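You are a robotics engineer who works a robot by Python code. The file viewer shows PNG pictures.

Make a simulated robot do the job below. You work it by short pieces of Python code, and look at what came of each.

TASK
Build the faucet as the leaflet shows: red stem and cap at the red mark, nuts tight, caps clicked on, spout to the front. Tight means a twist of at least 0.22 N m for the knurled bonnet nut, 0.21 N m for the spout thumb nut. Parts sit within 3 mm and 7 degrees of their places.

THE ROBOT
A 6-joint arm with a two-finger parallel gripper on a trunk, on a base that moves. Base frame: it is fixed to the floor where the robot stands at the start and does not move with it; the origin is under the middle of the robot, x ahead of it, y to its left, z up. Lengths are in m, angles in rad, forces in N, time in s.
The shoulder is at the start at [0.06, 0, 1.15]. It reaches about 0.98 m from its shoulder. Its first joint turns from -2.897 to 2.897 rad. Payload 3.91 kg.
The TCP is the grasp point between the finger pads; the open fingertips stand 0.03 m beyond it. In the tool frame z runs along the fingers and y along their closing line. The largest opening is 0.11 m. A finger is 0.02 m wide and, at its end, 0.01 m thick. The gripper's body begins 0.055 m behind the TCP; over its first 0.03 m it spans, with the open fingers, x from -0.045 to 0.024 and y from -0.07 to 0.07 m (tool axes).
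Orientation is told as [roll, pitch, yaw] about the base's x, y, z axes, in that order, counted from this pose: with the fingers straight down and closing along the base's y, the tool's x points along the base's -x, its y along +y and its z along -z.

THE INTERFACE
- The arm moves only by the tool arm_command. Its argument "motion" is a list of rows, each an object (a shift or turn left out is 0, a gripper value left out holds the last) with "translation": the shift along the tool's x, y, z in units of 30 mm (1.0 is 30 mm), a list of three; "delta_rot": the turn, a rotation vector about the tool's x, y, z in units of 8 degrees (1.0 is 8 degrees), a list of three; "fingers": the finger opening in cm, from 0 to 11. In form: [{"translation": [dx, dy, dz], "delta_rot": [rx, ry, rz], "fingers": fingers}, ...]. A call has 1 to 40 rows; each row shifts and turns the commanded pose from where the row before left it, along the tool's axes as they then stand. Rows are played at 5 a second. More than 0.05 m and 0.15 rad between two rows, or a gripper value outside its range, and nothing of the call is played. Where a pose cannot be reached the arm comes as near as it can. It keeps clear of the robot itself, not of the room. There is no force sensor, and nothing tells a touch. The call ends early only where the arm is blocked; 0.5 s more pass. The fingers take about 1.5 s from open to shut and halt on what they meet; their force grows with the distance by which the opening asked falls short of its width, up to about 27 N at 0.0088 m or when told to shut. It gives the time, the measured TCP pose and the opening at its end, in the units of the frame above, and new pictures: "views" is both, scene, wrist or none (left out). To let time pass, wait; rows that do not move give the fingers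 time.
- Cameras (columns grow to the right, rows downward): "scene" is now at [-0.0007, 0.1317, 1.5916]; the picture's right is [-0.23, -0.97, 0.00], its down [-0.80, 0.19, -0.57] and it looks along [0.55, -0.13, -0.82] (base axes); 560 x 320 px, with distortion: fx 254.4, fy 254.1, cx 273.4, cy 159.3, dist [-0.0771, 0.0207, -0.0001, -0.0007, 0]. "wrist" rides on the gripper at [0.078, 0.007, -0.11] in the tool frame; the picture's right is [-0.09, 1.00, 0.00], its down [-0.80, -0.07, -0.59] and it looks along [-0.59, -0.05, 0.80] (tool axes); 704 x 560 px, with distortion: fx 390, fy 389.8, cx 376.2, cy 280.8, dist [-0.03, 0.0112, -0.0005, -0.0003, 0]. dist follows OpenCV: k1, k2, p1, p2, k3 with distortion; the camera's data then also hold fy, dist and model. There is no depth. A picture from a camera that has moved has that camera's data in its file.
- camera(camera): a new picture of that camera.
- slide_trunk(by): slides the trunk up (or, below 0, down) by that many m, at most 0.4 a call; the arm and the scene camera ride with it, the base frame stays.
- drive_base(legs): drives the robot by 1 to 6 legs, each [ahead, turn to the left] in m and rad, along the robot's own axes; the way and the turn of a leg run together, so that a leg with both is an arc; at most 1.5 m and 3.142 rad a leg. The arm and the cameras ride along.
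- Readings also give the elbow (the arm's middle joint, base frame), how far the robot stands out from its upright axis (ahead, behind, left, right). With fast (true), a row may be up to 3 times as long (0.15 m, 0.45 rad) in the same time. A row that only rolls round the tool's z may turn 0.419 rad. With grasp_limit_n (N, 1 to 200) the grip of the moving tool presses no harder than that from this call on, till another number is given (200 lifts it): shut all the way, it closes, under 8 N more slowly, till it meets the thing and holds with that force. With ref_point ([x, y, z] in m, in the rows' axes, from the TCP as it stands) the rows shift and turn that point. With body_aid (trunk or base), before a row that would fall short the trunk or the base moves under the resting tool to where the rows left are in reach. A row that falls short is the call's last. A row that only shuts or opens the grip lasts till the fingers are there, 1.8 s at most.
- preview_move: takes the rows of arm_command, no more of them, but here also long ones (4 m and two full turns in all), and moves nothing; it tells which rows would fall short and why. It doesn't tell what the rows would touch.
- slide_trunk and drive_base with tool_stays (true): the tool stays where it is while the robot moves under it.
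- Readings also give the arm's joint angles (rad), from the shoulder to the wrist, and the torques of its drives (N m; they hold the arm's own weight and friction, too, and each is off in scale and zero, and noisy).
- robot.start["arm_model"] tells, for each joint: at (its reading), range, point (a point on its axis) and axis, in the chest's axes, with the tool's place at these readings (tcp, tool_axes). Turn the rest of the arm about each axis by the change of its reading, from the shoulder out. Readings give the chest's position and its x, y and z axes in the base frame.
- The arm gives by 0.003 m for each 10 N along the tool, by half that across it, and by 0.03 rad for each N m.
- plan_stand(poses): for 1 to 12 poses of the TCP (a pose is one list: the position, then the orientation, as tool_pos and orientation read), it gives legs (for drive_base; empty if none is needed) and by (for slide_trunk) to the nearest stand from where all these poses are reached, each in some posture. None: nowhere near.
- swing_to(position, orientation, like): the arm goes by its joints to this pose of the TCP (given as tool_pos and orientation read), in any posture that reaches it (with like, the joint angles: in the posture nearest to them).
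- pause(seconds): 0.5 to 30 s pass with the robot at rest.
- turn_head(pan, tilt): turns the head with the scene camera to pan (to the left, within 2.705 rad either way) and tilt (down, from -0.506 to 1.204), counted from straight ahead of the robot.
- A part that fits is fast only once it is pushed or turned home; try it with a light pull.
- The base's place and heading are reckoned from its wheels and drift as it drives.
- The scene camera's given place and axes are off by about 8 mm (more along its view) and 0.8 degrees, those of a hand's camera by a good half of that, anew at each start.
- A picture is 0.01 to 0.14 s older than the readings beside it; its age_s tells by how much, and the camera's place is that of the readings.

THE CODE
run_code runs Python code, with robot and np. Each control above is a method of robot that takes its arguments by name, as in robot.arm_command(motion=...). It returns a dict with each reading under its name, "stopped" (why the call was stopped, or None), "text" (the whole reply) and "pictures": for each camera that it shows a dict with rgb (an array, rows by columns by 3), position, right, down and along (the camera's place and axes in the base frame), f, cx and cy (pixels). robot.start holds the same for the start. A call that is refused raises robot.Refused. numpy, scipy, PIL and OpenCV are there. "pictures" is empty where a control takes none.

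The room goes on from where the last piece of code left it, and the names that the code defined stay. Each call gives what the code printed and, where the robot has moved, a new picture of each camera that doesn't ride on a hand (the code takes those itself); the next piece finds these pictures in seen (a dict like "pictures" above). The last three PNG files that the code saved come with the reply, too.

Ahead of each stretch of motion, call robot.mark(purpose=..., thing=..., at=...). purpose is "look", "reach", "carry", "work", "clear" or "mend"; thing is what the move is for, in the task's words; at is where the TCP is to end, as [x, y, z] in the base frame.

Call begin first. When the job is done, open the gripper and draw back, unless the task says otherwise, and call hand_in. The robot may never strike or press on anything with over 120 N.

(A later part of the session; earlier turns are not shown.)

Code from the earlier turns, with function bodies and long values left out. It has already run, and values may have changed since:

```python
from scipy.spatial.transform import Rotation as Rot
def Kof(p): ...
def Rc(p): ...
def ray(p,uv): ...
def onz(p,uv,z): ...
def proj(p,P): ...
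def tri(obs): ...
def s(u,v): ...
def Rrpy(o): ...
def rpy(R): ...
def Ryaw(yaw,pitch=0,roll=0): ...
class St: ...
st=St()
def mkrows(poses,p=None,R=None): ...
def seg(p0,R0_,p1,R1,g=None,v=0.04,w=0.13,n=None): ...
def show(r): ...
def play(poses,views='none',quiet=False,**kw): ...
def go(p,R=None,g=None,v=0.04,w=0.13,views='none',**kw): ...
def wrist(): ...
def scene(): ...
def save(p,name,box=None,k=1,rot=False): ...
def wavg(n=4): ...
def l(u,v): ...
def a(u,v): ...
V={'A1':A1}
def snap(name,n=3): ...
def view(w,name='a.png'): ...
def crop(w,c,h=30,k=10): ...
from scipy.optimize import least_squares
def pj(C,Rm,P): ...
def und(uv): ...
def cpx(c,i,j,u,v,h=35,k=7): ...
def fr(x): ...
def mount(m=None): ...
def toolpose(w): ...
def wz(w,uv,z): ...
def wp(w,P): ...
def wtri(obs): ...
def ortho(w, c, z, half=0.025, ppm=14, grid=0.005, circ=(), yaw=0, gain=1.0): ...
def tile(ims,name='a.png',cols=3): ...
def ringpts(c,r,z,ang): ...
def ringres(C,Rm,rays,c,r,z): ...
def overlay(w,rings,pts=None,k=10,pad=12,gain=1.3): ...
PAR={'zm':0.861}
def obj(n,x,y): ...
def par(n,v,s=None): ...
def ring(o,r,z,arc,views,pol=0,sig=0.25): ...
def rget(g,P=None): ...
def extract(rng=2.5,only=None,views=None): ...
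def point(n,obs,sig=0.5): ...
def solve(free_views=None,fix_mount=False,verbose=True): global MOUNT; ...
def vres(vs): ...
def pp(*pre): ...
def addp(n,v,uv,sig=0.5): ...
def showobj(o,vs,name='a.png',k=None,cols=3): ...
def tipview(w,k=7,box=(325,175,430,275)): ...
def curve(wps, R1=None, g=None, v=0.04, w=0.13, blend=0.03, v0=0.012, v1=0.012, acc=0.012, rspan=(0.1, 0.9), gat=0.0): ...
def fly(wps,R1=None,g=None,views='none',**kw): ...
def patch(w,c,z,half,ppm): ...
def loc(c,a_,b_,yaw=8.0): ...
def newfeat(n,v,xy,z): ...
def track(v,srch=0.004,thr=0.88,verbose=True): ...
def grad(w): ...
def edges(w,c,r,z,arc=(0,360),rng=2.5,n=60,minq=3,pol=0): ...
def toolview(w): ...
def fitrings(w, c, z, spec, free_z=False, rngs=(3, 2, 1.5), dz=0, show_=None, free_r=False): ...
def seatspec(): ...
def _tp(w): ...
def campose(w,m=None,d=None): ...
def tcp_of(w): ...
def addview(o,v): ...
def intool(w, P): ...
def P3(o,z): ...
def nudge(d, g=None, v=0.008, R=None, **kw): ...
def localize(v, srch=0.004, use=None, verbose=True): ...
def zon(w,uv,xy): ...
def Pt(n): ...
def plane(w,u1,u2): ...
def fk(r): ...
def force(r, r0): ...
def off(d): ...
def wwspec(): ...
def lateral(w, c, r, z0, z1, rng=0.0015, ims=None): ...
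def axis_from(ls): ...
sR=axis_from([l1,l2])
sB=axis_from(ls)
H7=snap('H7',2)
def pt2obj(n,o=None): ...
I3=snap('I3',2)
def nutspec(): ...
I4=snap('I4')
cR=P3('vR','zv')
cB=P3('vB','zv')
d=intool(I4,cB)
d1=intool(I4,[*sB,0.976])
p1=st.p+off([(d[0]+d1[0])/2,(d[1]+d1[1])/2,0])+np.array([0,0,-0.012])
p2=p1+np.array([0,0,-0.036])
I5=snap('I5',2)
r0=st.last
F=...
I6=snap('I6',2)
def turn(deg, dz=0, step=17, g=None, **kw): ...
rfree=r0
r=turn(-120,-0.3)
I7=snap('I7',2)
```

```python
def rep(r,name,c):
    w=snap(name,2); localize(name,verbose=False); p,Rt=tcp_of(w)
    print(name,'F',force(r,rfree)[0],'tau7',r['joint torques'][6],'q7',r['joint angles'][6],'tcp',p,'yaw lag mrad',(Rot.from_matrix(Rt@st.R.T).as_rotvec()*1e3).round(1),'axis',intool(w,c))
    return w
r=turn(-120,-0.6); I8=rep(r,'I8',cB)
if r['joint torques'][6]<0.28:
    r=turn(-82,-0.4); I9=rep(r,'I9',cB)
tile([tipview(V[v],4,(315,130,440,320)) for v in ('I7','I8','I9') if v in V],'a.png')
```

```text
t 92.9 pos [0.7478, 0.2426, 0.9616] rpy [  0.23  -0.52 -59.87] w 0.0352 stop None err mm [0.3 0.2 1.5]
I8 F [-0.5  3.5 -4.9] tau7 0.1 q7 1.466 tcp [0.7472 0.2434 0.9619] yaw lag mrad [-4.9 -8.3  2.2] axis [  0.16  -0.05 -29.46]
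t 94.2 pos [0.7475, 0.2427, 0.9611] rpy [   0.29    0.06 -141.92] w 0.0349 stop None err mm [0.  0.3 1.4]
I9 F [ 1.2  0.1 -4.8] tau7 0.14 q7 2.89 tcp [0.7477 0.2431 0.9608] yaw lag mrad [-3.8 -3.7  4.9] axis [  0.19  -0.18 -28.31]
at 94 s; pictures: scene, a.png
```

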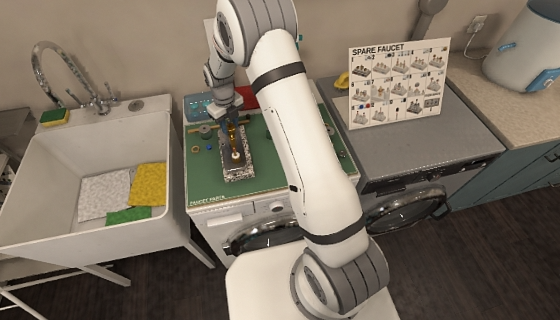

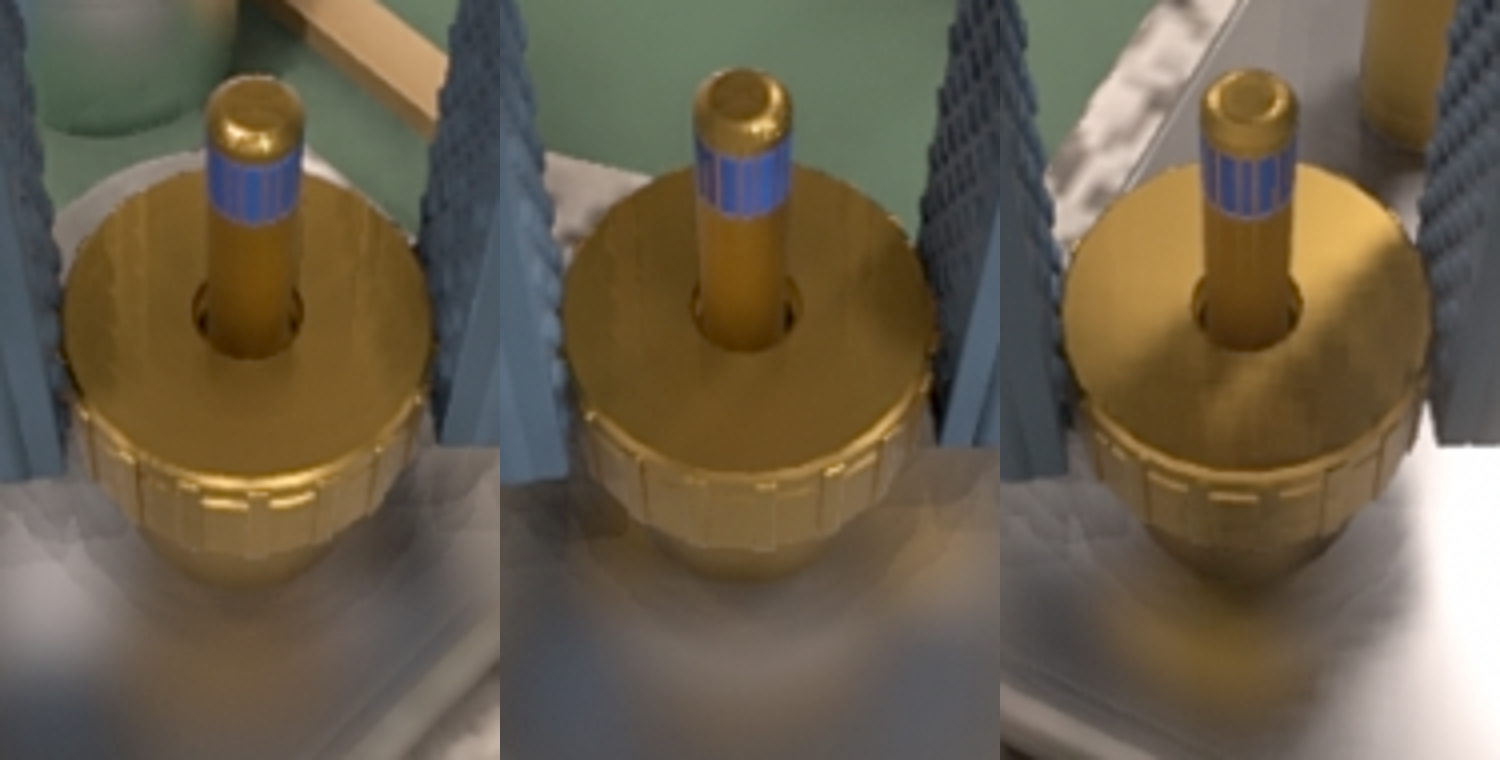

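```python
def regrip(deg,gopen,N,dz=0):
    play([(st.p,st.R,gopen)],quiet=True)
    n=int(np.ceil(deg/23.5)); ps=[(st.p+np.array([0,0,dz*i/n/1e3]),Rot.from_rotvec([0,0,np.radians(deg)*i/n]).as_matrix()@st.R,None) for i in range(1,n+1)]
    rf=play(ps,fast=True)
    r=play([(st.p,st.R,0)],grasp_limit_n=N); return rf,r
rfree,r=regrip(324,4.4,14); J0=rep(r,'J0',cB)
names=['J0']
for k,dg in enumerate((110,80,70,62)):
    r=turn(-dg,-dg/360*2.2); rep(r,'J%d'%(k+1),cB); names.append('J%d'%(k+1))
    if r['joint torques'][6]>0.2: break
tile([tipview(V[v],4,(315,130,440,320)) for v in names],'a.png')
```

```text
t 98.4 pos [0.7468, 0.2428, 0.9585] rpy [   0.11    0.23 -178.02] w 0.044 stop None err mm [-0.7  0.4 -1.2]
t 99.3 pos [0.7471, 0.243, 0.9586] rpy [   0.23    0.23 -177.96] w 0.0356 stop None err mm [-0.4  0.6 -1.1]
J0 F [ 0.7  0.1 -0.9] tau7 0.07 q7 -2.763 tcp [0.7482 0.2431 0.9579] yaw lag mrad [-4.2 -3.9  2.7] axis [  0.78  -0.11 -25.45]
t 101.2 pos [0.7464, 0.2433, 0.9571] rpy [-0.11  0.06 71.96] w 0.0356 stop None err mm [-1.1  0.9 -1.9]
J1 F [ 0.7  0.5 -1.4] tau7 0.08 q7 -0.841 tcp [0.7472 0.2424 0.9575] yaw lag mrad [-2.5 -2.  -0. ] axis [  0.76  -0.   -25.1 ]
t 102.6 pos [0.7463, 0.2434, 0.9567] rpy [-0.23 -0.34 -8.19] w 0.0352 stop None err mm [-1.2  1.  -1.8]
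J2 F [ 0.   0.  -1.3] tau7 0.12 q7 0.56 tcp [0.7467 0.2435 0.9576] yaw lag mrad [-5.  -3.1 -2.1] axis [  0.8   -0.23 -25.17]
t 104.0 pos [0.7477, 0.2437, 0.9565] rpy [ -0.17  -0.23 -77.81] w 0.0352 stop None err mm [ 0.2  1.3 -1.6]
J3 F [ 0.8 -0.1 -0.7] tau7 0.14 q7 1.773 tcp [0.7474 0.2439 0.9572] yaw lag mrad [-4.4  1.1  3.2] axis [  0.71  -0.08 -24.72]
t 105.3 pos [0.7478, 0.2437, 0.9562] rpy [   0.17    0.23 -139.86] w 0.0352 stop None err mm [ 0.3  1.3 -1.5]
J4 F [-2.7 -0.  -1. ] tau7 0.14 q7 2.854 tcp [0.7479 0.2434 0.9563] yaw lag mrad [-0.2 -6.   2.9] axis [  0.61  -0.12 -23.84]
at 105 s; pictures: scene, a.png
```

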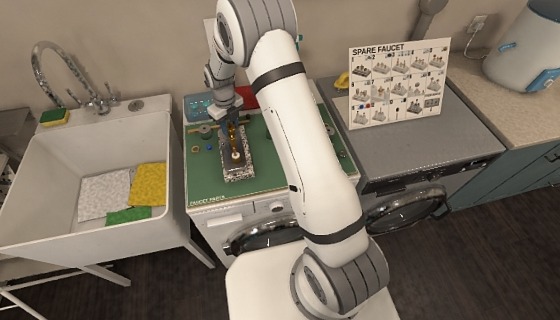

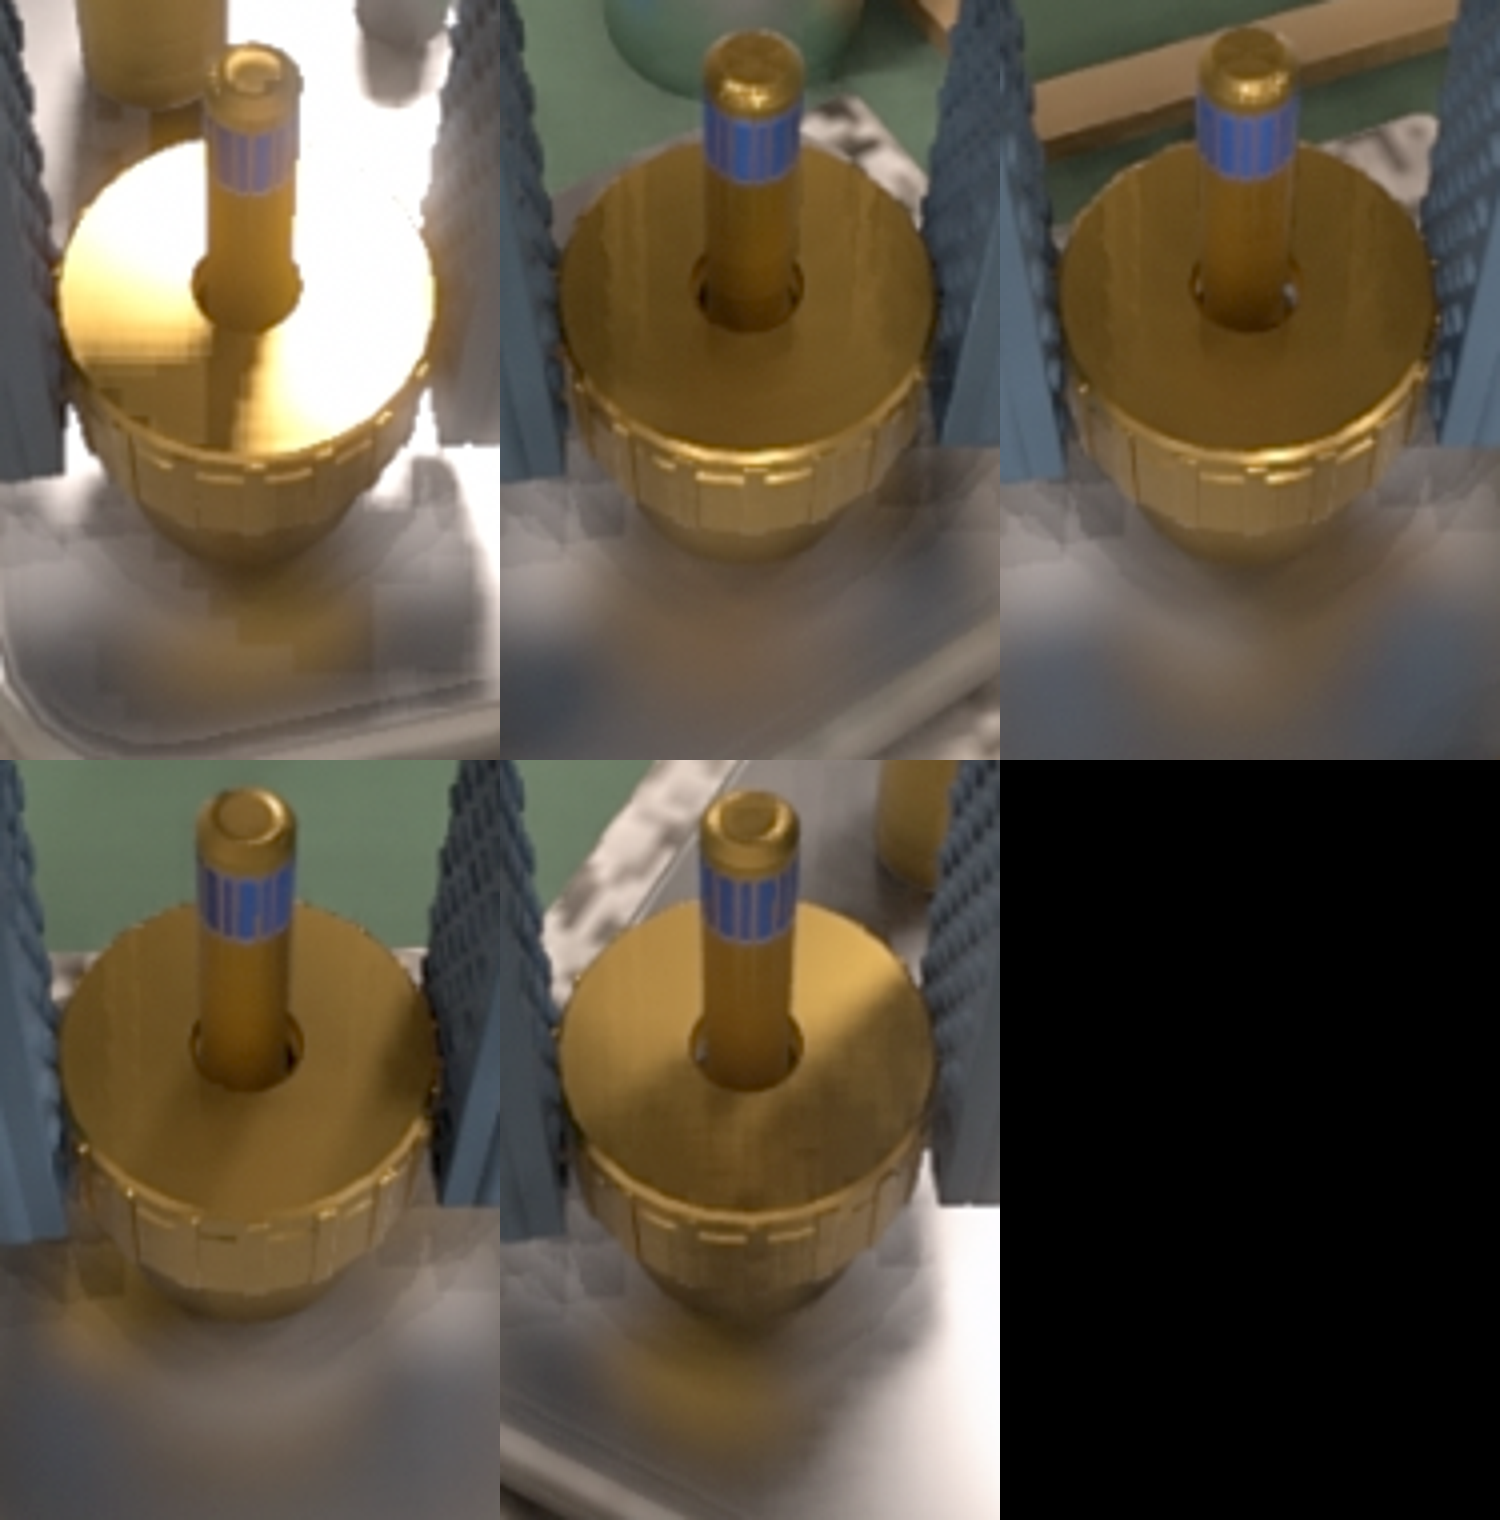

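```python
def regrip(deg,gopen,N,d=(0,0,0)):
    play([(st.p,st.R,gopen)],quiet=True)
    n=int(np.ceil(deg/23.5)); ps=[(st.p+np.array(d)*i/n/1e3,Rot.from_rotvec([0,0,np.radians(deg)*i/n]).as_matrix()@st.R,None) for i in range(1,n+1)]
    rf=play(ps,fast=True)
    r=play([(st.p,st.R,0)],grasp_limit_n=N); return rf,r
rfree,r=regrip(320,4.4,14,(-0.4,0,0)); K0=rep(r,'K0',cB)
names=['K0']
for k,dg in enumerate((60,50,50,50,50,50)):
    r=turn(-dg,-dg/360*1.9); rep(r,'K%d'%(k+1),cB); names.append('K%d'%(k+1))
    if r['joint torques'][6]>0.2: break
tile([tipview(V[v],3,(315,130,440,320)) for v in names],'a.png',cols=4)
```

```text
t 109.3 pos [0.7471, 0.2414, 0.956] rpy [   0.06    0.17 -179.45] w 0.0444 stop None err mm [ 0.  -1.  -1.7]
t 110.8 pos [0.7465, 0.2419, 0.9553] rpy [   0.06   -0.06 -179.97] w 0.0358 stop None err mm [-0.6 -0.5 -2.4]
K0 F [0.7 0.3 4.8] tau7 0.07 q7 -2.731 tcp [0.7476 0.2429 0.9556] yaw lag mrad [-0.5  0.4  1.1] axis [  0.11  -0.17 -23.17]
t 112.1 pos [0.7468, 0.2423, 0.955] rpy [  0.06   0.   120.15] w 0.0358 stop None err mm [-0.3 -0.1 -2.4]
K1 F [1.8 0.8 4. ] tau7 0.11 q7 -1.686 tcp [0.7475 0.243  0.9553] yaw lag mrad [-0.9  1.6  4.9] axis [  0.07  -0.1  -22.85]
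t 113.2 pos [0.7476, 0.2443, 0.956] rpy [ 0.    0.11 70.07] w 0.0358 stop None err mm [ 0.5  1.9 -1.2]
K2 F [-1.4  1.2  1.5] tau7 0.1 q7 -0.808 tcp [0.7475 0.243  0.9555] yaw lag mrad [-1.7 -0.3  2.2] axis [  0.09   0.06 -23.02]
t 114.1 pos [0.7479, 0.244, 0.9558] rpy [-0.11  0.11 20.05] w 0.0358 stop None err mm [ 0.8  1.6 -1.1]
K3 F [-2.3  1.5  1.4] tau7 0.14 q7 0.065 tcp [0.7475 0.2432 0.9552] yaw lag mrad [-2.7  1.4 -0.8] axis [ -0.    -0.06 -22.78]
t 115.2 pos [0.7481, 0.2447, 0.9557] rpy [ -0.23  -0.4  -30.08] w 0.0358 stop None err mm [ 1.   2.3 -0.9]
K4 F [-2.5  1.4  1.5] tau7 0.04 q7 0.946 tcp [0.7475 0.2435 0.955 ] yaw lag mrad [-6.9 -4.2 -1.1] axis [  0.08  -0.26 -22.61]
t 116.2 pos [0.7478, 0.2444, 0.9555] rpy [ -0.06  -0.34 -80.04] w 0.0358 stop None err mm [ 0.7  2.  -0.9]
K5 F [-1.7  1.6  1.1] tau7 0.12 q7 1.812 tcp [0.7475 0.2432 0.9548] yaw lag mrad [-6.1 -0.4  0.2] axis [  0.04  -0.05 -22.37]
t 117.2 pos [0.7469, 0.2426, 0.9552] rpy [   0.11   -0.29 -129.95] w 0.0358 stop None err mm [-0.2  0.2 -0.9]
K6 F [0.7 0.3 1.2] tau7 0.14 q7 2.683 tcp [0.7474 0.243  0.9547] yaw lag mrad [-4.9  1.3  2. ] axis [ -0.21  -0.01 -22.23]
at 117 s; pictures: scene, a.png
```

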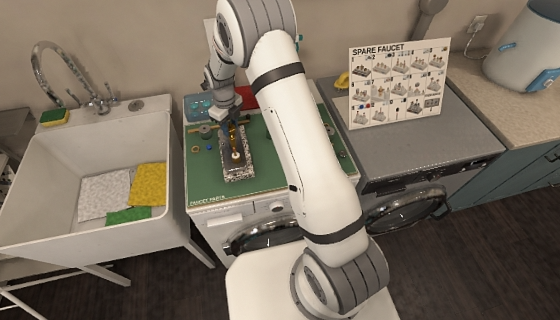

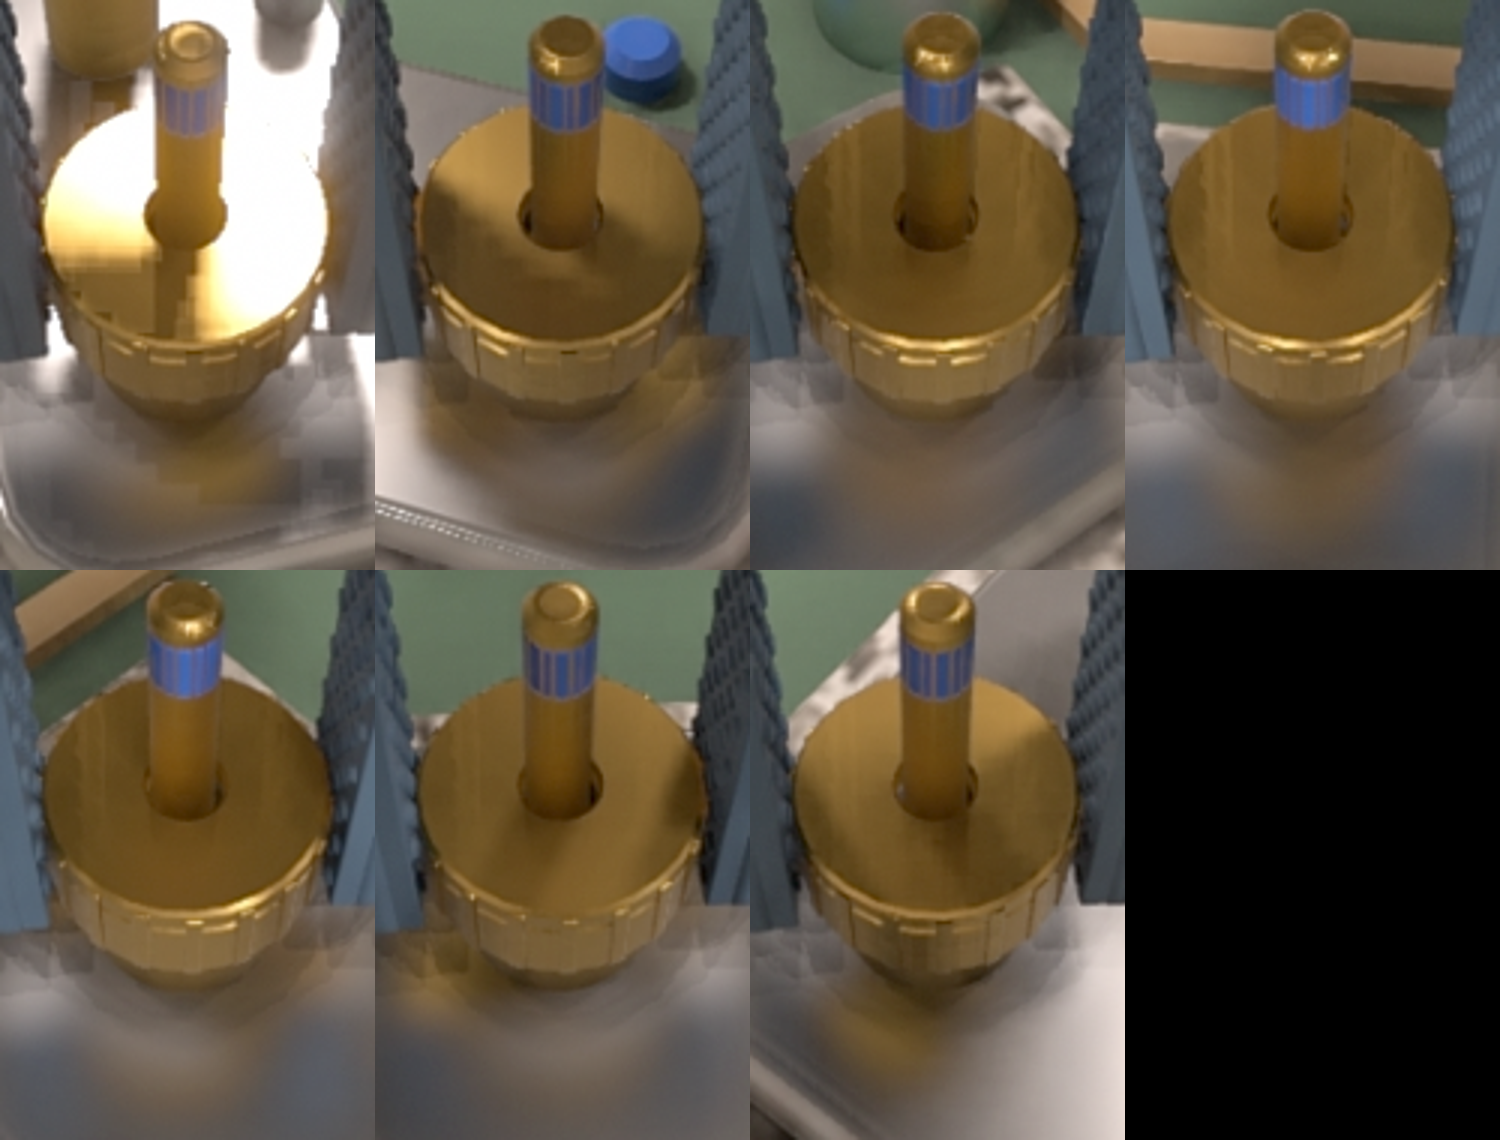

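```python
def ringz(w,c,z,spec,ims=None):
    C,Rm=campose(w)
    for rng in (4,2.5,1.5):
        E=[edges(w,c[:2],r_,z+h,arc,rng,72,pol=pol) for r_,h,arc,pol in spec]; Ry=[und(e) for e in E]
        so=least_squares(lambda y:np.concatenate([ringres(C,Rm,q,c[:2],r_,y[0]+h) for q,(r_,h,_,_) in zip(Ry,spec)]),[z],loss='soft_l1',f_scale=0.3,x_scale=1e-3); z=so.x[0]
    if ims is not None: ims.append(overlay(w,[(c,r_,z+h) for r_,h,_,_ in spec],np.vstack(E),k=4,pad=6))
    return round(z*1e3,2),round(float(np.sqrt(np.mean(so.fun**2))),2)
sp=[(PAR['nut.r'],0,(115,155),0),(PAR['nut.r'],0,(205,245),0),(PAR['nut.ri'],0,(-60,60),1)]
ims=[]
for v,ang,z in [('I7',120,.9453),('I8',240,.945),('I9',322,.9445),('J1',432,.944),('J2',512,.9435),('J3',582,.943),('J4',644,.943),('K1',704,.943),('K2',754,.9425),('K3',804,.9425),('K4',854,.942),('K5',904,.942),('K6',954,.942)]:
    print(v,ang,ringz(V[v],cB,z,sp,ims))
print('washer top',ringz(H7,np.array(sB),0.9375,[(PAR['ww.r'],0,(-50,50),-1),(PAR['ww.r'],0,(120,150),-1),(PAR['ww.r'],0,(210,240),-1)],ims))
tile([ims[0],ims[6],ims[12],ims[13]],'a.png',cols=4)
```

```text
I7 120 (np.float64(945.33), 0.5)
I8 240 (np.float64(945.39), 0.44)
I9 322 (np.float64(944.57), 0.46)
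J1 432 (np.float64(943.99), 0.5)
J2 512 (np.float64(943.8), 0.47)
J3 582 (np.float64(943.65), 0.56)
J4 644 (np.float64(943.15), 0.43)
K1 704 (np.float64(942.54), 0.39)
K2 754 (np.float64(942.6), 0.43)
K3 804 (np.float64(942.59), 0.63)
K4 854 (np.float64(942.16), 0.52)
K5 904 (np.float64(942.1), 0.64)
K6 954 (np.float64(942.35), 0.51)
Traceback (most recent call last):
  File "code65", line 13, in <module>
    print('washer top',ringz(H7,np.array(sB),0.9375,[(PAR['ww.r'],0,(-50,50),-1),(PAR['ww.r'],0,(120,150),-1),(PAR['ww.r'],0,(210,240),-1)],ims))
                       ~~~~~^^^^^^^^^^^^^^^^^^^^^^^^^^^^^^^^^^^^^^^^^^^^^^^^^^^^^^^^^^^^^^^^^^^^^^^^^^^^^^^^^^^^^^^^^^^^^^^^^^^^^^^^^^^^^^^^^^^^
  File "code65", line 5, in ringz
    E=[edges(w,c[:2],r_,z+h,arc,rng,72,pol=pol) for r_,h,arc,pol in spec]; Ry=[und(e) for e in E]
                                                                               ~~~^^^
  File "code12", line 11, in und
    n=cv2.undistortPoints(np.array(uv,float).reshape(-1,1,2),KW,DW)[:,0]
      ~~~~~~~~~~~~~~~~~~~^^^^^^^^^^^^^^^^^^^^^^^^^^^^^^^^^^^^^^^^^^
cv2.error: OpenCV(4.12.0) /io/opencv/modules/calib3d/src/undistort.dispatch.cpp:347: error: (-215:Assertion failed) CV_IS_MAT(_src) && CV_IS_MAT(_dst) && (_src->rows == 1 || _src->cols == 1) && (_dst->rows == 1 || _dst->cols == 1) && _src->cols + _src->rows - 1 == _dst->rows + _dst->cols - 1 && (CV_MAT_TYPE(_src->type) == CV_32FC2 || CV_MAT_TYPE(_src->type) == CV_64FC2) && (CV_MAT_TYPE(_dst->type) == CV_32FC2 || CV_MAT_TYPE(_dst->type) == CV_64FC2) in function 'cvUndistortPointsInternal'
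at 117 s; pictures: none, as the robot has not moved
```

```python
_und=und
def und(uv): return _und(uv) if len(uv) else np.zeros((0,3))
rfree,r=regrip(312,4.4,14,(0,0,0)); K0=rep(r,'L0',cB)
names=['L0']
for k,dg in enumerate((50,50,50,50,50,50)):
    r=turn(-dg,-dg/360*1.5); rep(r,'L%d'%(k+1),cB); names.append('L%d'%(k+1))
    if r['joint torques'][6]>0.2: break
tile([tipview(V[v],3,(315,130,440,320)) for v in names],'a.png',cols=4)
```

```text
t 121.4 pos [0.7479, 0.2436, 0.9558] rpy [   0.06    0.29 -177.85] w 0.0436 stop None err mm [ 0.8  1.2 -0.3]
t 122.3 pos [0.7482, 0.2433, 0.9553] rpy [   0.11    0.11 -177.73] w 0.0353 stop None err mm [ 1.1  0.9 -0.8]
L0 F [-2.9  1.   1.5] tau7 0.1 q7 -2.768 tcp [0.7481 0.2429 0.9549] yaw lag mrad [-1.8 -1.6  5.8] axis [  0.67  -0.2  -22.47]
t 123.3 pos [0.7482, 0.2433, 0.9551] rpy [  0.06   0.23 132.12] w 0.0353 stop None err mm [ 1.1  0.9 -0.8]
L1 F [0.2 0.7 2.3] tau7 0.07 q7 -1.89 tcp [0.7478 0.2426 0.9547] yaw lag mrad [-3.3  0.8  3.5] axis [  0.62  -0.18 -22.23]
t 124.5 pos [0.7475, 0.2432, 0.9539] rpy [-0.17  0.23 81.93] w 0.0353 stop None err mm [ 0.4  0.8 -1.8]
L2 F [-0.5  0.6  2.4] tau7 0.05 q7 -1.012 tcp [0.7473 0.2424 0.9548] yaw lag mrad [-4.9 -2.5  1.1] axis [  0.76  -0.04 -22.39]
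t 125.4 pos [0.7477, 0.2412, 0.954] rpy [-0.23 -0.17 32.14] w 0.0355 stop None err mm [ 0.6 -1.2 -1.5]
L3 F [-2.8  1.1 -0.1] tau7 0.26 q7 -0.147 tcp [0.7462 0.2423 0.9544] yaw lag mrad [-0.9 -4.2  4.1] axis [  1.39   0.01 -22.  ]
at 125 s; pictures: scene, a.png
```

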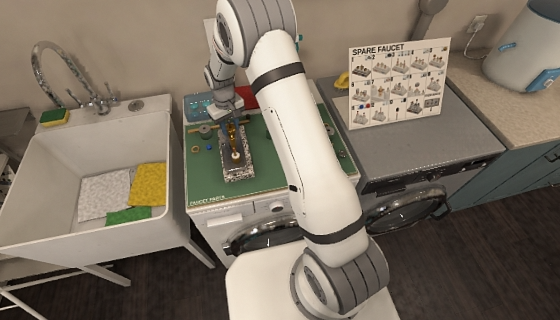

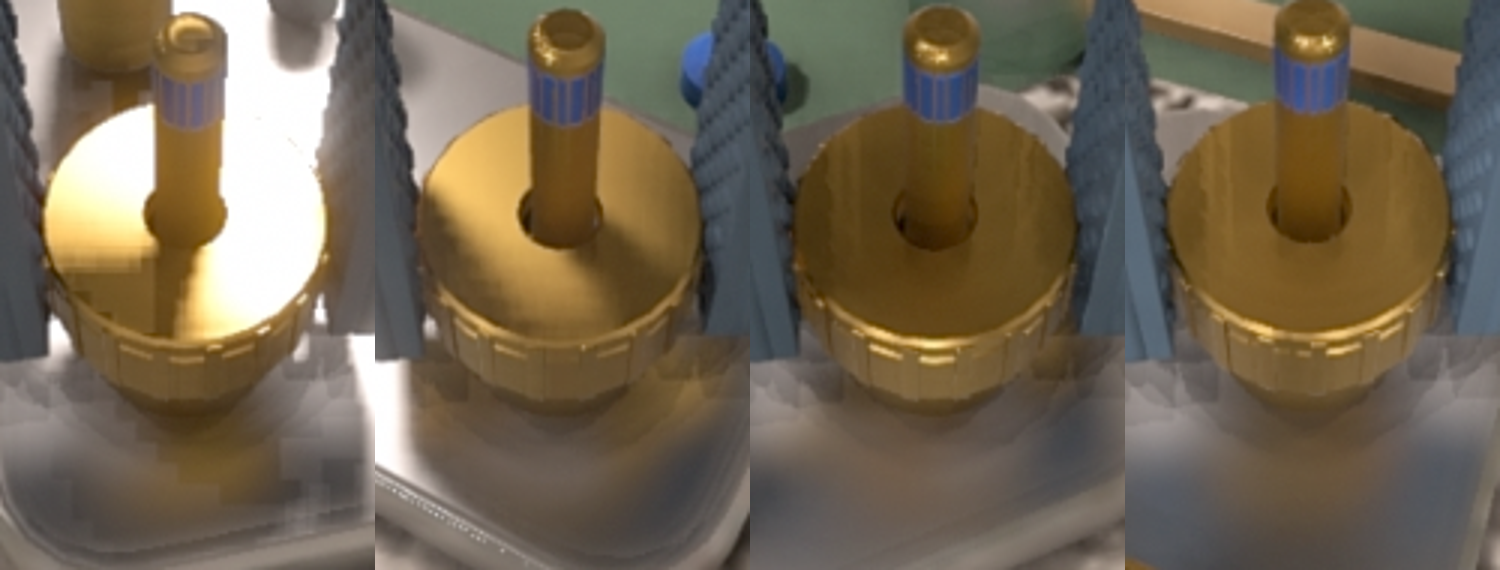

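```python
r=play([(st.p,st.R,0)],grasp_limit_n=200); print(r['joint torques'])
names=['L3']
for k in range(4):
    r=turn(-10,0,step=5); rep(r,'M%d'%k,cB); names.append('M%d'%k)
    if r['joint torques'][6]>0.45: break
tile([tipview(V[v],4,(315,130,440,320)) for v in names],'a.png',cols=3)
```

```text
t 126.3 pos [0.7477, 0.2412, 0.954] rpy [-0.23 -0.17 32.14] w 0.0349 stop None err mm [ 0.6 -1.2 -1.5]
[0.51, -21.45, 0.84, -7.1, -0.1, 0.15, 0.03]
t 127.2 pos [0.7479, 0.2415, 0.9536] rpy [-0.11 -0.11 22.63] w 0.0344 stop None err mm [ 0.8 -0.9 -1.9]
M0 F [ 0.   0.4 -3. ] tau7 0.26 q7 0.021 tcp [0.7465 0.2427 0.954 ] yaw lag mrad [-0.9 -2.9 10.6] axis [  1.03  -0.02 -21.56]
t 128.1 pos [0.7466, 0.2428, 0.9536] rpy [-0.29 -0.11 12.89] w 0.0342 stop None err mm [-0.5  0.4 -1.9]
M1 F [-0.5  0.8 -0.8] tau7 0.51 q7 0.19 tcp [0.7467 0.2432 0.9538] yaw lag mrad [-3.  -2.8 15.9] axis [  0.68  -0.18 -21.4 ]
at 128 s; pictures: scene, a.png
```

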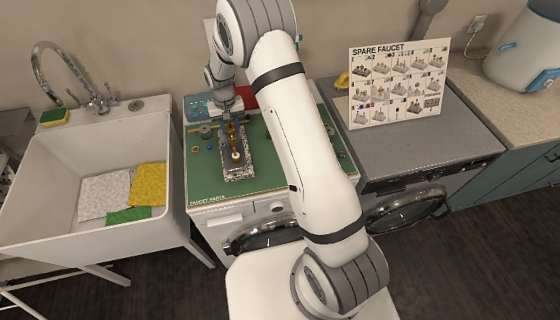

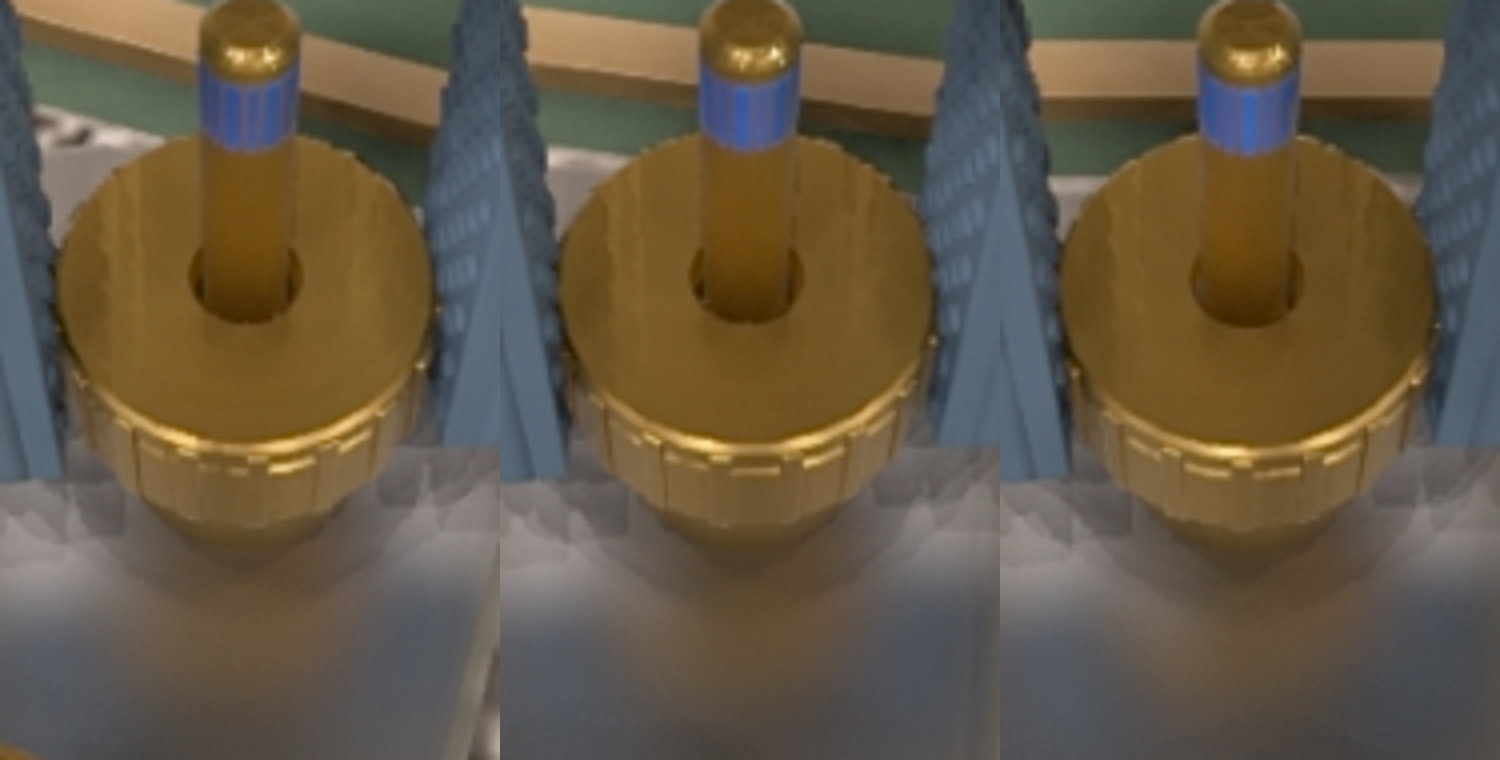

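```python
robot.mark(purpose='clear',thing='knurled bonnet nut on the blue valve',at=[0.747,0.243,1.03])
r=play([(st.p,st.R,4.6)],grasp_limit_n=16)
M2=snap('M2',2); localize('M2'); print('nut top',ringz(M2,cB,0.9415,sp))
c=P3('nut1','zn'); RN=Ryaw(78)
robot.mark(purpose='reach',thing='second knurled bonnet nut',at=[c[0],c[1],0.8945])
r=fly([[st.p[0],st.p[1],1.04],[c[0]+0.0008,c[1]-0.001,1.02],[c[0]+0.0008,c[1]-0.001,0.925]],RN,blend=0.028,v1=0.008,rspan=(0.15,0.8),w=0.14)
N1=snap('N1'); view(N1,'a.png'); localize('N1'); ims=[]
X,e,n=fitrings(N1,c,PAR['zn'],[(PAR['nut.r'],0,(100,260),-2),(PAR['nut.ri'],0,(-70,70),1)],rngs=(5,3,2),show_=ims); print(X,e,n,intool(N1,X),'peg',intool(N1,Pt('peg1')))
tile(ims,'b.png')
```

```text
t 128.8 pos [0.7468, 0.2429, 0.9533] rpy [-0.11 -0.11 12.26] w 0.0463 stop None err mm [-0.3  0.5 -2.2]
M2 patches 6 rms 0.46 | M2 fit-cam [-0.3 -0.6  0.1] [0.2 0.2 2.1] fit-read [0.1 0.3 0.7] fit-cmd [-0.2  0.8 -1.5] [-1.2 -2.7  3.5]
nut top (np.float64(941.59), 0.77)
t 132.1 pos [0.7157, -0.0083, 0.9238] rpy [-0.17  0.11 78.15] w 0.0463 stop None err mm [ 0.7  0.9 -1.2]
N1 patches 0 rms None | N1 fit-cam [0.3 0.6 0.5] [ 0.7 -0.2  0.9] fit-read [-0.3 -0.6 -0.5] fit-cmd [ 0.4  0.3 -1.7] [-3.3 -2.3  1.8]
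[ 0.7143 -0.0072  0.8766] 0.34 60 [  1.52   1.51 -46.72] peg [-22.85  -0.3  -50.81]
at 132 s; pictures: scene, a.png, b.png
```

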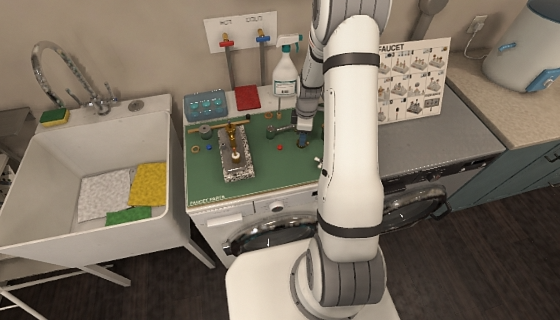

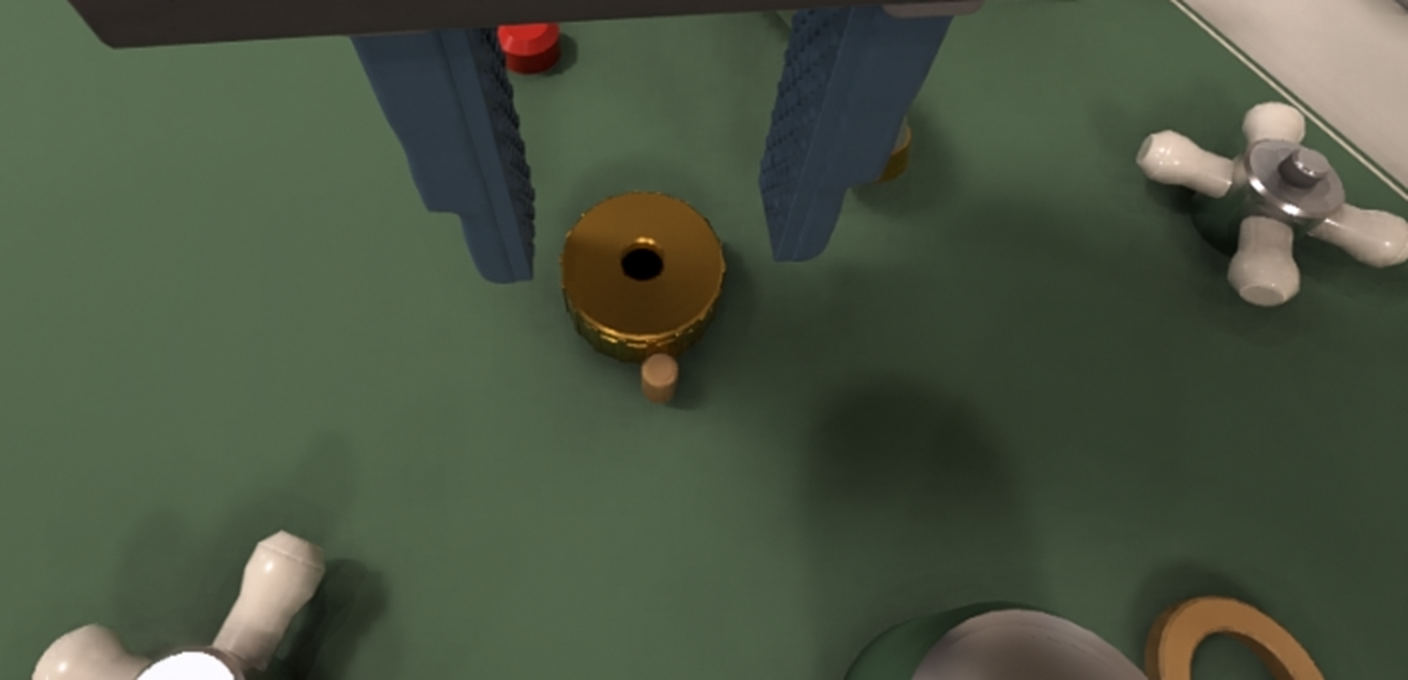

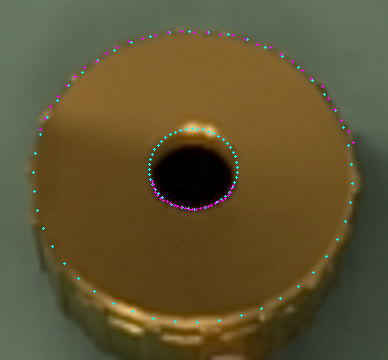

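```python
r=fly([st.p+off([1.2,1.5,0])+np.array([0,0,-0.0297])],RN,v=0.015,v0=0.01,v1=0.006)
N2=snap('N2',2)
r=play([(st.p,st.R,0)],grasp_limit_n=14)
N3=snap('N3',2)
assert 0.033<r['gripper_width']<0.038
hN=fitrings(toolview(N3),(0,0),-0.017,nutspec())[0]
print(fitrings(toolview(N2),(0,0),-0.017,[(PAR['nut.r'],0,(100,260),-2),nutspec()[1]],True),hN)
robot.mark(purpose='carry',thing='knurled bonnet nut onto the red valve',at=[0.629,0.2247,0.963])
ps=curve([[st.p[0],st.p[1],1.0],[0.66,0.14,1.04],[0.6297,0.2240,1.04],[0.6297,0.2240,1.019]],np.array([0,0,np.radians(110)]),blend=0.04,v0=0.008,v1=0.006,rspan=(0.15,0.9),w=0.2)
pv=robot.preview_move(motion=mkrows(ps))['text']; print(pv); assert 'every row' in pv
r=play(ps,fast=True); print(r['joint angles'])
N4=snap('N4'); view(N4,'a.png'); localize('N4')
print('stem in tool',intool(N4,[*sR,0.976]),'valve',intool(N4,cR))
```

```text
t 133.2 pos [0.7153, -0.0075, 0.8921] rpy [-0.17  0.11 78.15] w 0.0463 stop None err mm [ 1.5  0.2 -3.2]
t 134.4 pos [0.715, -0.0074, 0.8923] rpy [-0.17  0.11 78.15] w 0.0355 stop None err mm [ 1.2  0.3 -3. ]
(array([-0.0002, -0.0001, -0.0162]), 0.27, 60) [-0.     -0.0002 -0.017 ]
every row is in reach
t 137.8 pos [0.6294, 0.2256, 1.0177] rpy [   0.17    0.   -171.94] w 0.0351 stop None err mm [-0.3  1.6 -1.3]
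[-0.337, 0.442, 0.0, 2.056, -0.003, 0.642, -2.801]
N4 patches 7 rms 0.52 | N4 fit-cam [-1.1  0.8  0.8] [-0.1  0.6 -0.1] fit-read [ 0.2 -0.3 -0.5] fit-cmd [-0.1  1.3 -1.8] [-2.6 -0.3  1.8]
stem in tool [ -0.17   0.57 -41.19] valve [  0.77   0.31 -84.74]
at 138 s; pictures: scene, a.png
```

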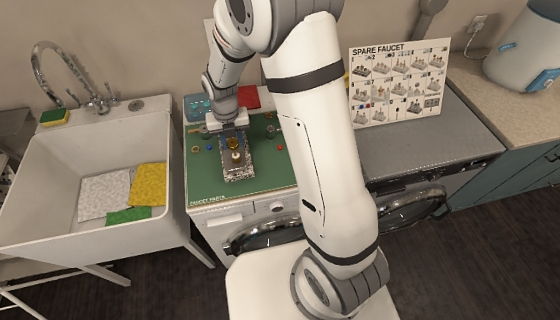

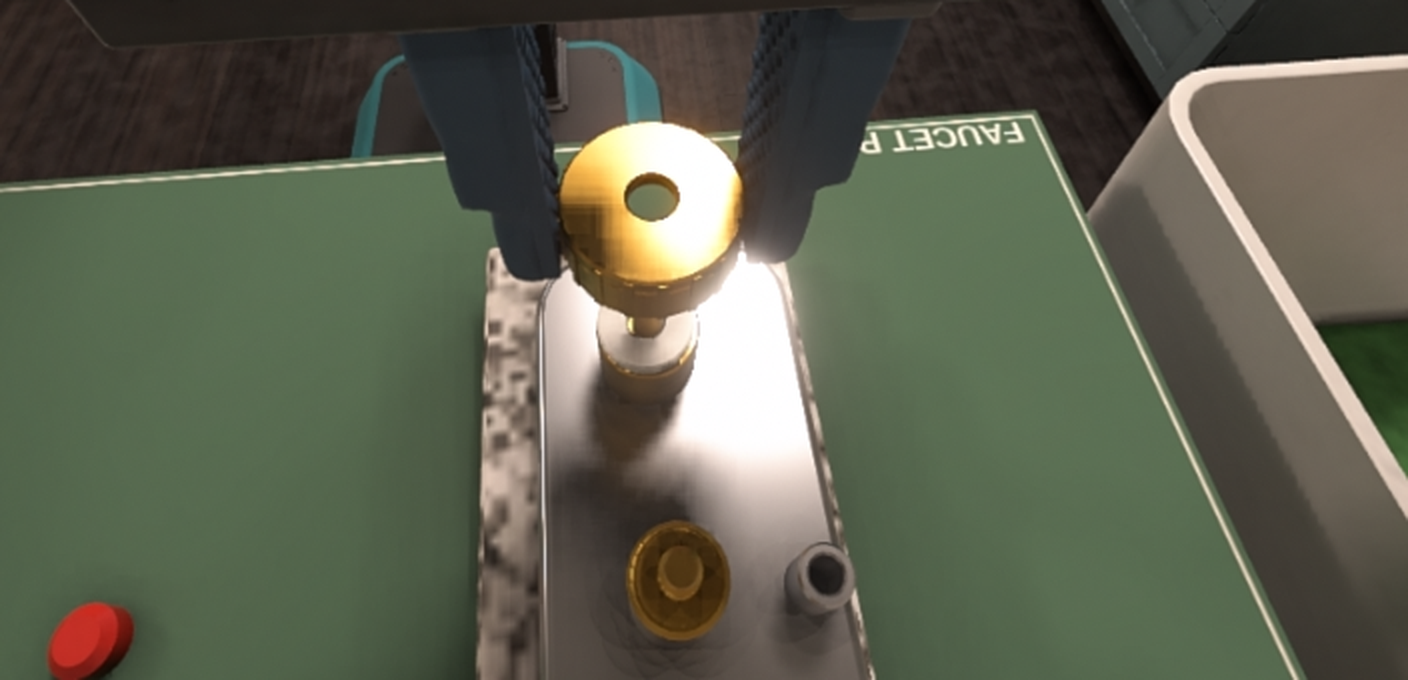

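```python
r0=st.last
p1=st.p+off([0.5,0.5,0])+np.array([0,0,-0.012]); p2=p1+np.array([0,0,-0.037])
r=play(seg(st.p,st.R,p1,st.R,n=2)+seg(p1,st.R,p2,st.R,n=5)); print(force(r,r0))
N5=snap('N5',2); localize('N5'); d=intool(N5,cR); print(tcp_of(N5)[0],'valve',d)
assert force(r,r0)[0][2]>-5 and np.abs(d[:2]).max()<2
rfree=r0=st.last
r=nudge([d[0]+0.2,d[1]+0.1,d[2]+27.2],v=0.003); N6=rep(r,'N6',cR); print(ringz(N6,cR,0.946,sp))
tile([tipview(V[v],4,(315,130,440,320)) for v in ('N5','N6')],'a.png')
```

```text
t 139.5 pos [0.6302, 0.2251, 0.9682] rpy [   0.17    0.   -171.94] w 0.0351 stop None err mm [ 0.9  1.7 -1.8]
(array([ 0.2, -0.8,  0.1]), array([ 0.5 , -0.31,  0.07,  0.64, -0.02, -0.1 , -0.01]))
N5 patches 5 rms 1.03 | N5 fit-cam [0.8 0.1 0.3] [-0.9  0.7  1.1] fit-read [-0.1 -1.   0.4] fit-cmd [ 0.8  0.6 -1.4] [-2.6 -1.5  0.7]
[0.6301 0.2241 0.9686] valve [  1.14  -0.9  -36.13]
t 140.5 pos [0.6285, 0.2255, 0.9613] rpy [   0.06    0.11 -171.94] w 0.0352 stop None err mm [0.7 1.5 0.2]
N6 F [-0.4 -0.7 -8. ] tau7 0.03 q7 -2.803 tcp [0.629  0.2248 0.9621] yaw lag mrad [-0.7 -3.5 -0.2] axis [  0.21   0.03 -29.61]
(np.float64(945.92), 0.43)
at 141 s; pictures: scene, a.png
```

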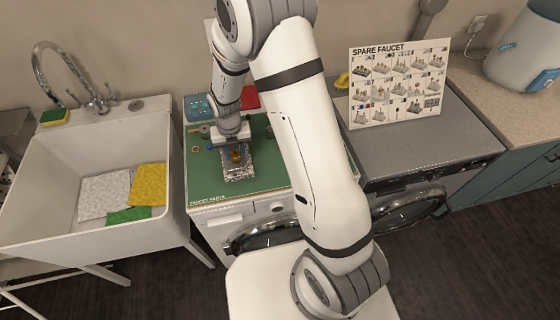

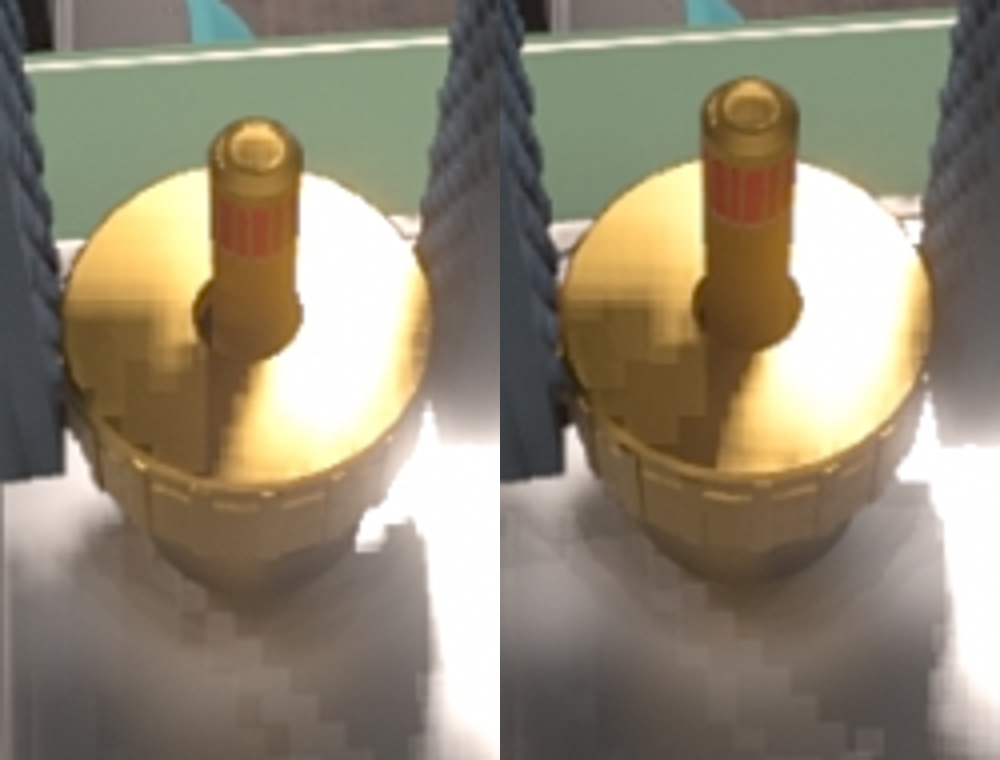

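```python
robot.mark(purpose='work',thing='knurled bonnet nut on the red valve',at=[0.629,0.2247,0.957])
r=turn(-325,-0.8,step=20); O1=rep(r,'O1',cR); z=ringz(O1,cR,0.9446,sp); print(z)
names=['O1']
if z[0]<945.3 and r['joint torques'][6]<0.22:
    for k in (2,3):
        rfree,r=regrip(325,4.4,14,(0.4,0,1.5) if k==2 else (0,0,0)); rep(r,'O%da'%k,cR)
        r=turn(-325,-1.35,step=20); w=rep(r,'O%d'%k,cR); print(ringz(w,cR,0.946-0.00135*k,sp)); names.append('O%d'%k)
        if r['joint torques'][6]>0.22: break
tile([tipview(V[v],4,(315,130,440,320)) for v in names],'a.png')
```

```text
t 144.4 pos [0.629, 0.2246, 0.9591] rpy [   0.29   -0.06 -136.94] w 0.0355 stop None err mm [ 1.2  0.6 -1.2]
O1 F [-3.1  1.2 -3. ] tau7 0.13 q7 2.878 tcp [0.6291 0.2251 0.9595] yaw lag mrad [-4.7 -1.5  2.2] axis [  0.33  -0.01 -27.05]
(np.float64(944.14), 0.52)
t 148.6 pos [0.6277, 0.2239, 0.9599] rpy [   0.29    0.23 -171.94] w 0.0446 stop None err mm [-0.5 -0.1 -1.9]
t 149.5 pos [0.628, 0.2237, 0.9595] rpy [   0.4     0.11 -171.83] w 0.0353 stop None err mm [-0.2 -0.3 -2.3]
O2a F [-2.1  1.2  2.4] tau7 0.11 q7 -2.791 tcp [0.629  0.2249 0.9601] yaw lag mrad [-6.6 -3.1  2.3] axis [  0.23   0.01 -27.65]
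t 153.4 pos [0.6287, 0.2245, 0.9588] rpy [   0.06    0.06 -137.34] w 0.0352 stop None err mm [ 0.5  0.5 -1.6]
O2 F [-2.8  0.8 -0.2] tau7 0.06 q7 2.878 tcp [0.629  0.2249 0.9582] yaw lag mrad [-0.1 -0.8 -3.9] axis [  0.26   0.03 -25.78]
(np.float64(942.87), 0.48)
t 157.4 pos [0.6285, 0.2247, 0.9587] rpy [   0.17    0.06 -172.06] w 0.044 stop None err mm [ 0.3  0.7 -1.7]
t 159.0 pos [0.6285, 0.2247, 0.9586] rpy [   0.17   -0.06 -172.06] w 0.035 stop None err mm [ 0.3  0.7 -1.8]
O3a F [ 1.6 -0.   1.3] tau7 0.13 q7 -2.8 tcp [0.629  0.2249 0.9586] yaw lag mrad [-4.1  0.9 -1.6] axis [  0.12   0.05 -26.12]
t 162.8 pos [0.6296, 0.2265, 0.9571] rpy [   0.      0.06 -137.11] w 0.0343 stop None err mm [ 1.4  2.5 -2. ]
O3 F [-1.9 -2.1  1.4] tau7 0.08 q7 2.871 tcp [0.6295 0.2254 0.9571] yaw lag mrad [ 0.1 -0.2 -1.1] axis [  0.96   0.12 -24.63]
(np.float64(941.72), 0.38)
at 163 s; pictures: scene, a.png
```

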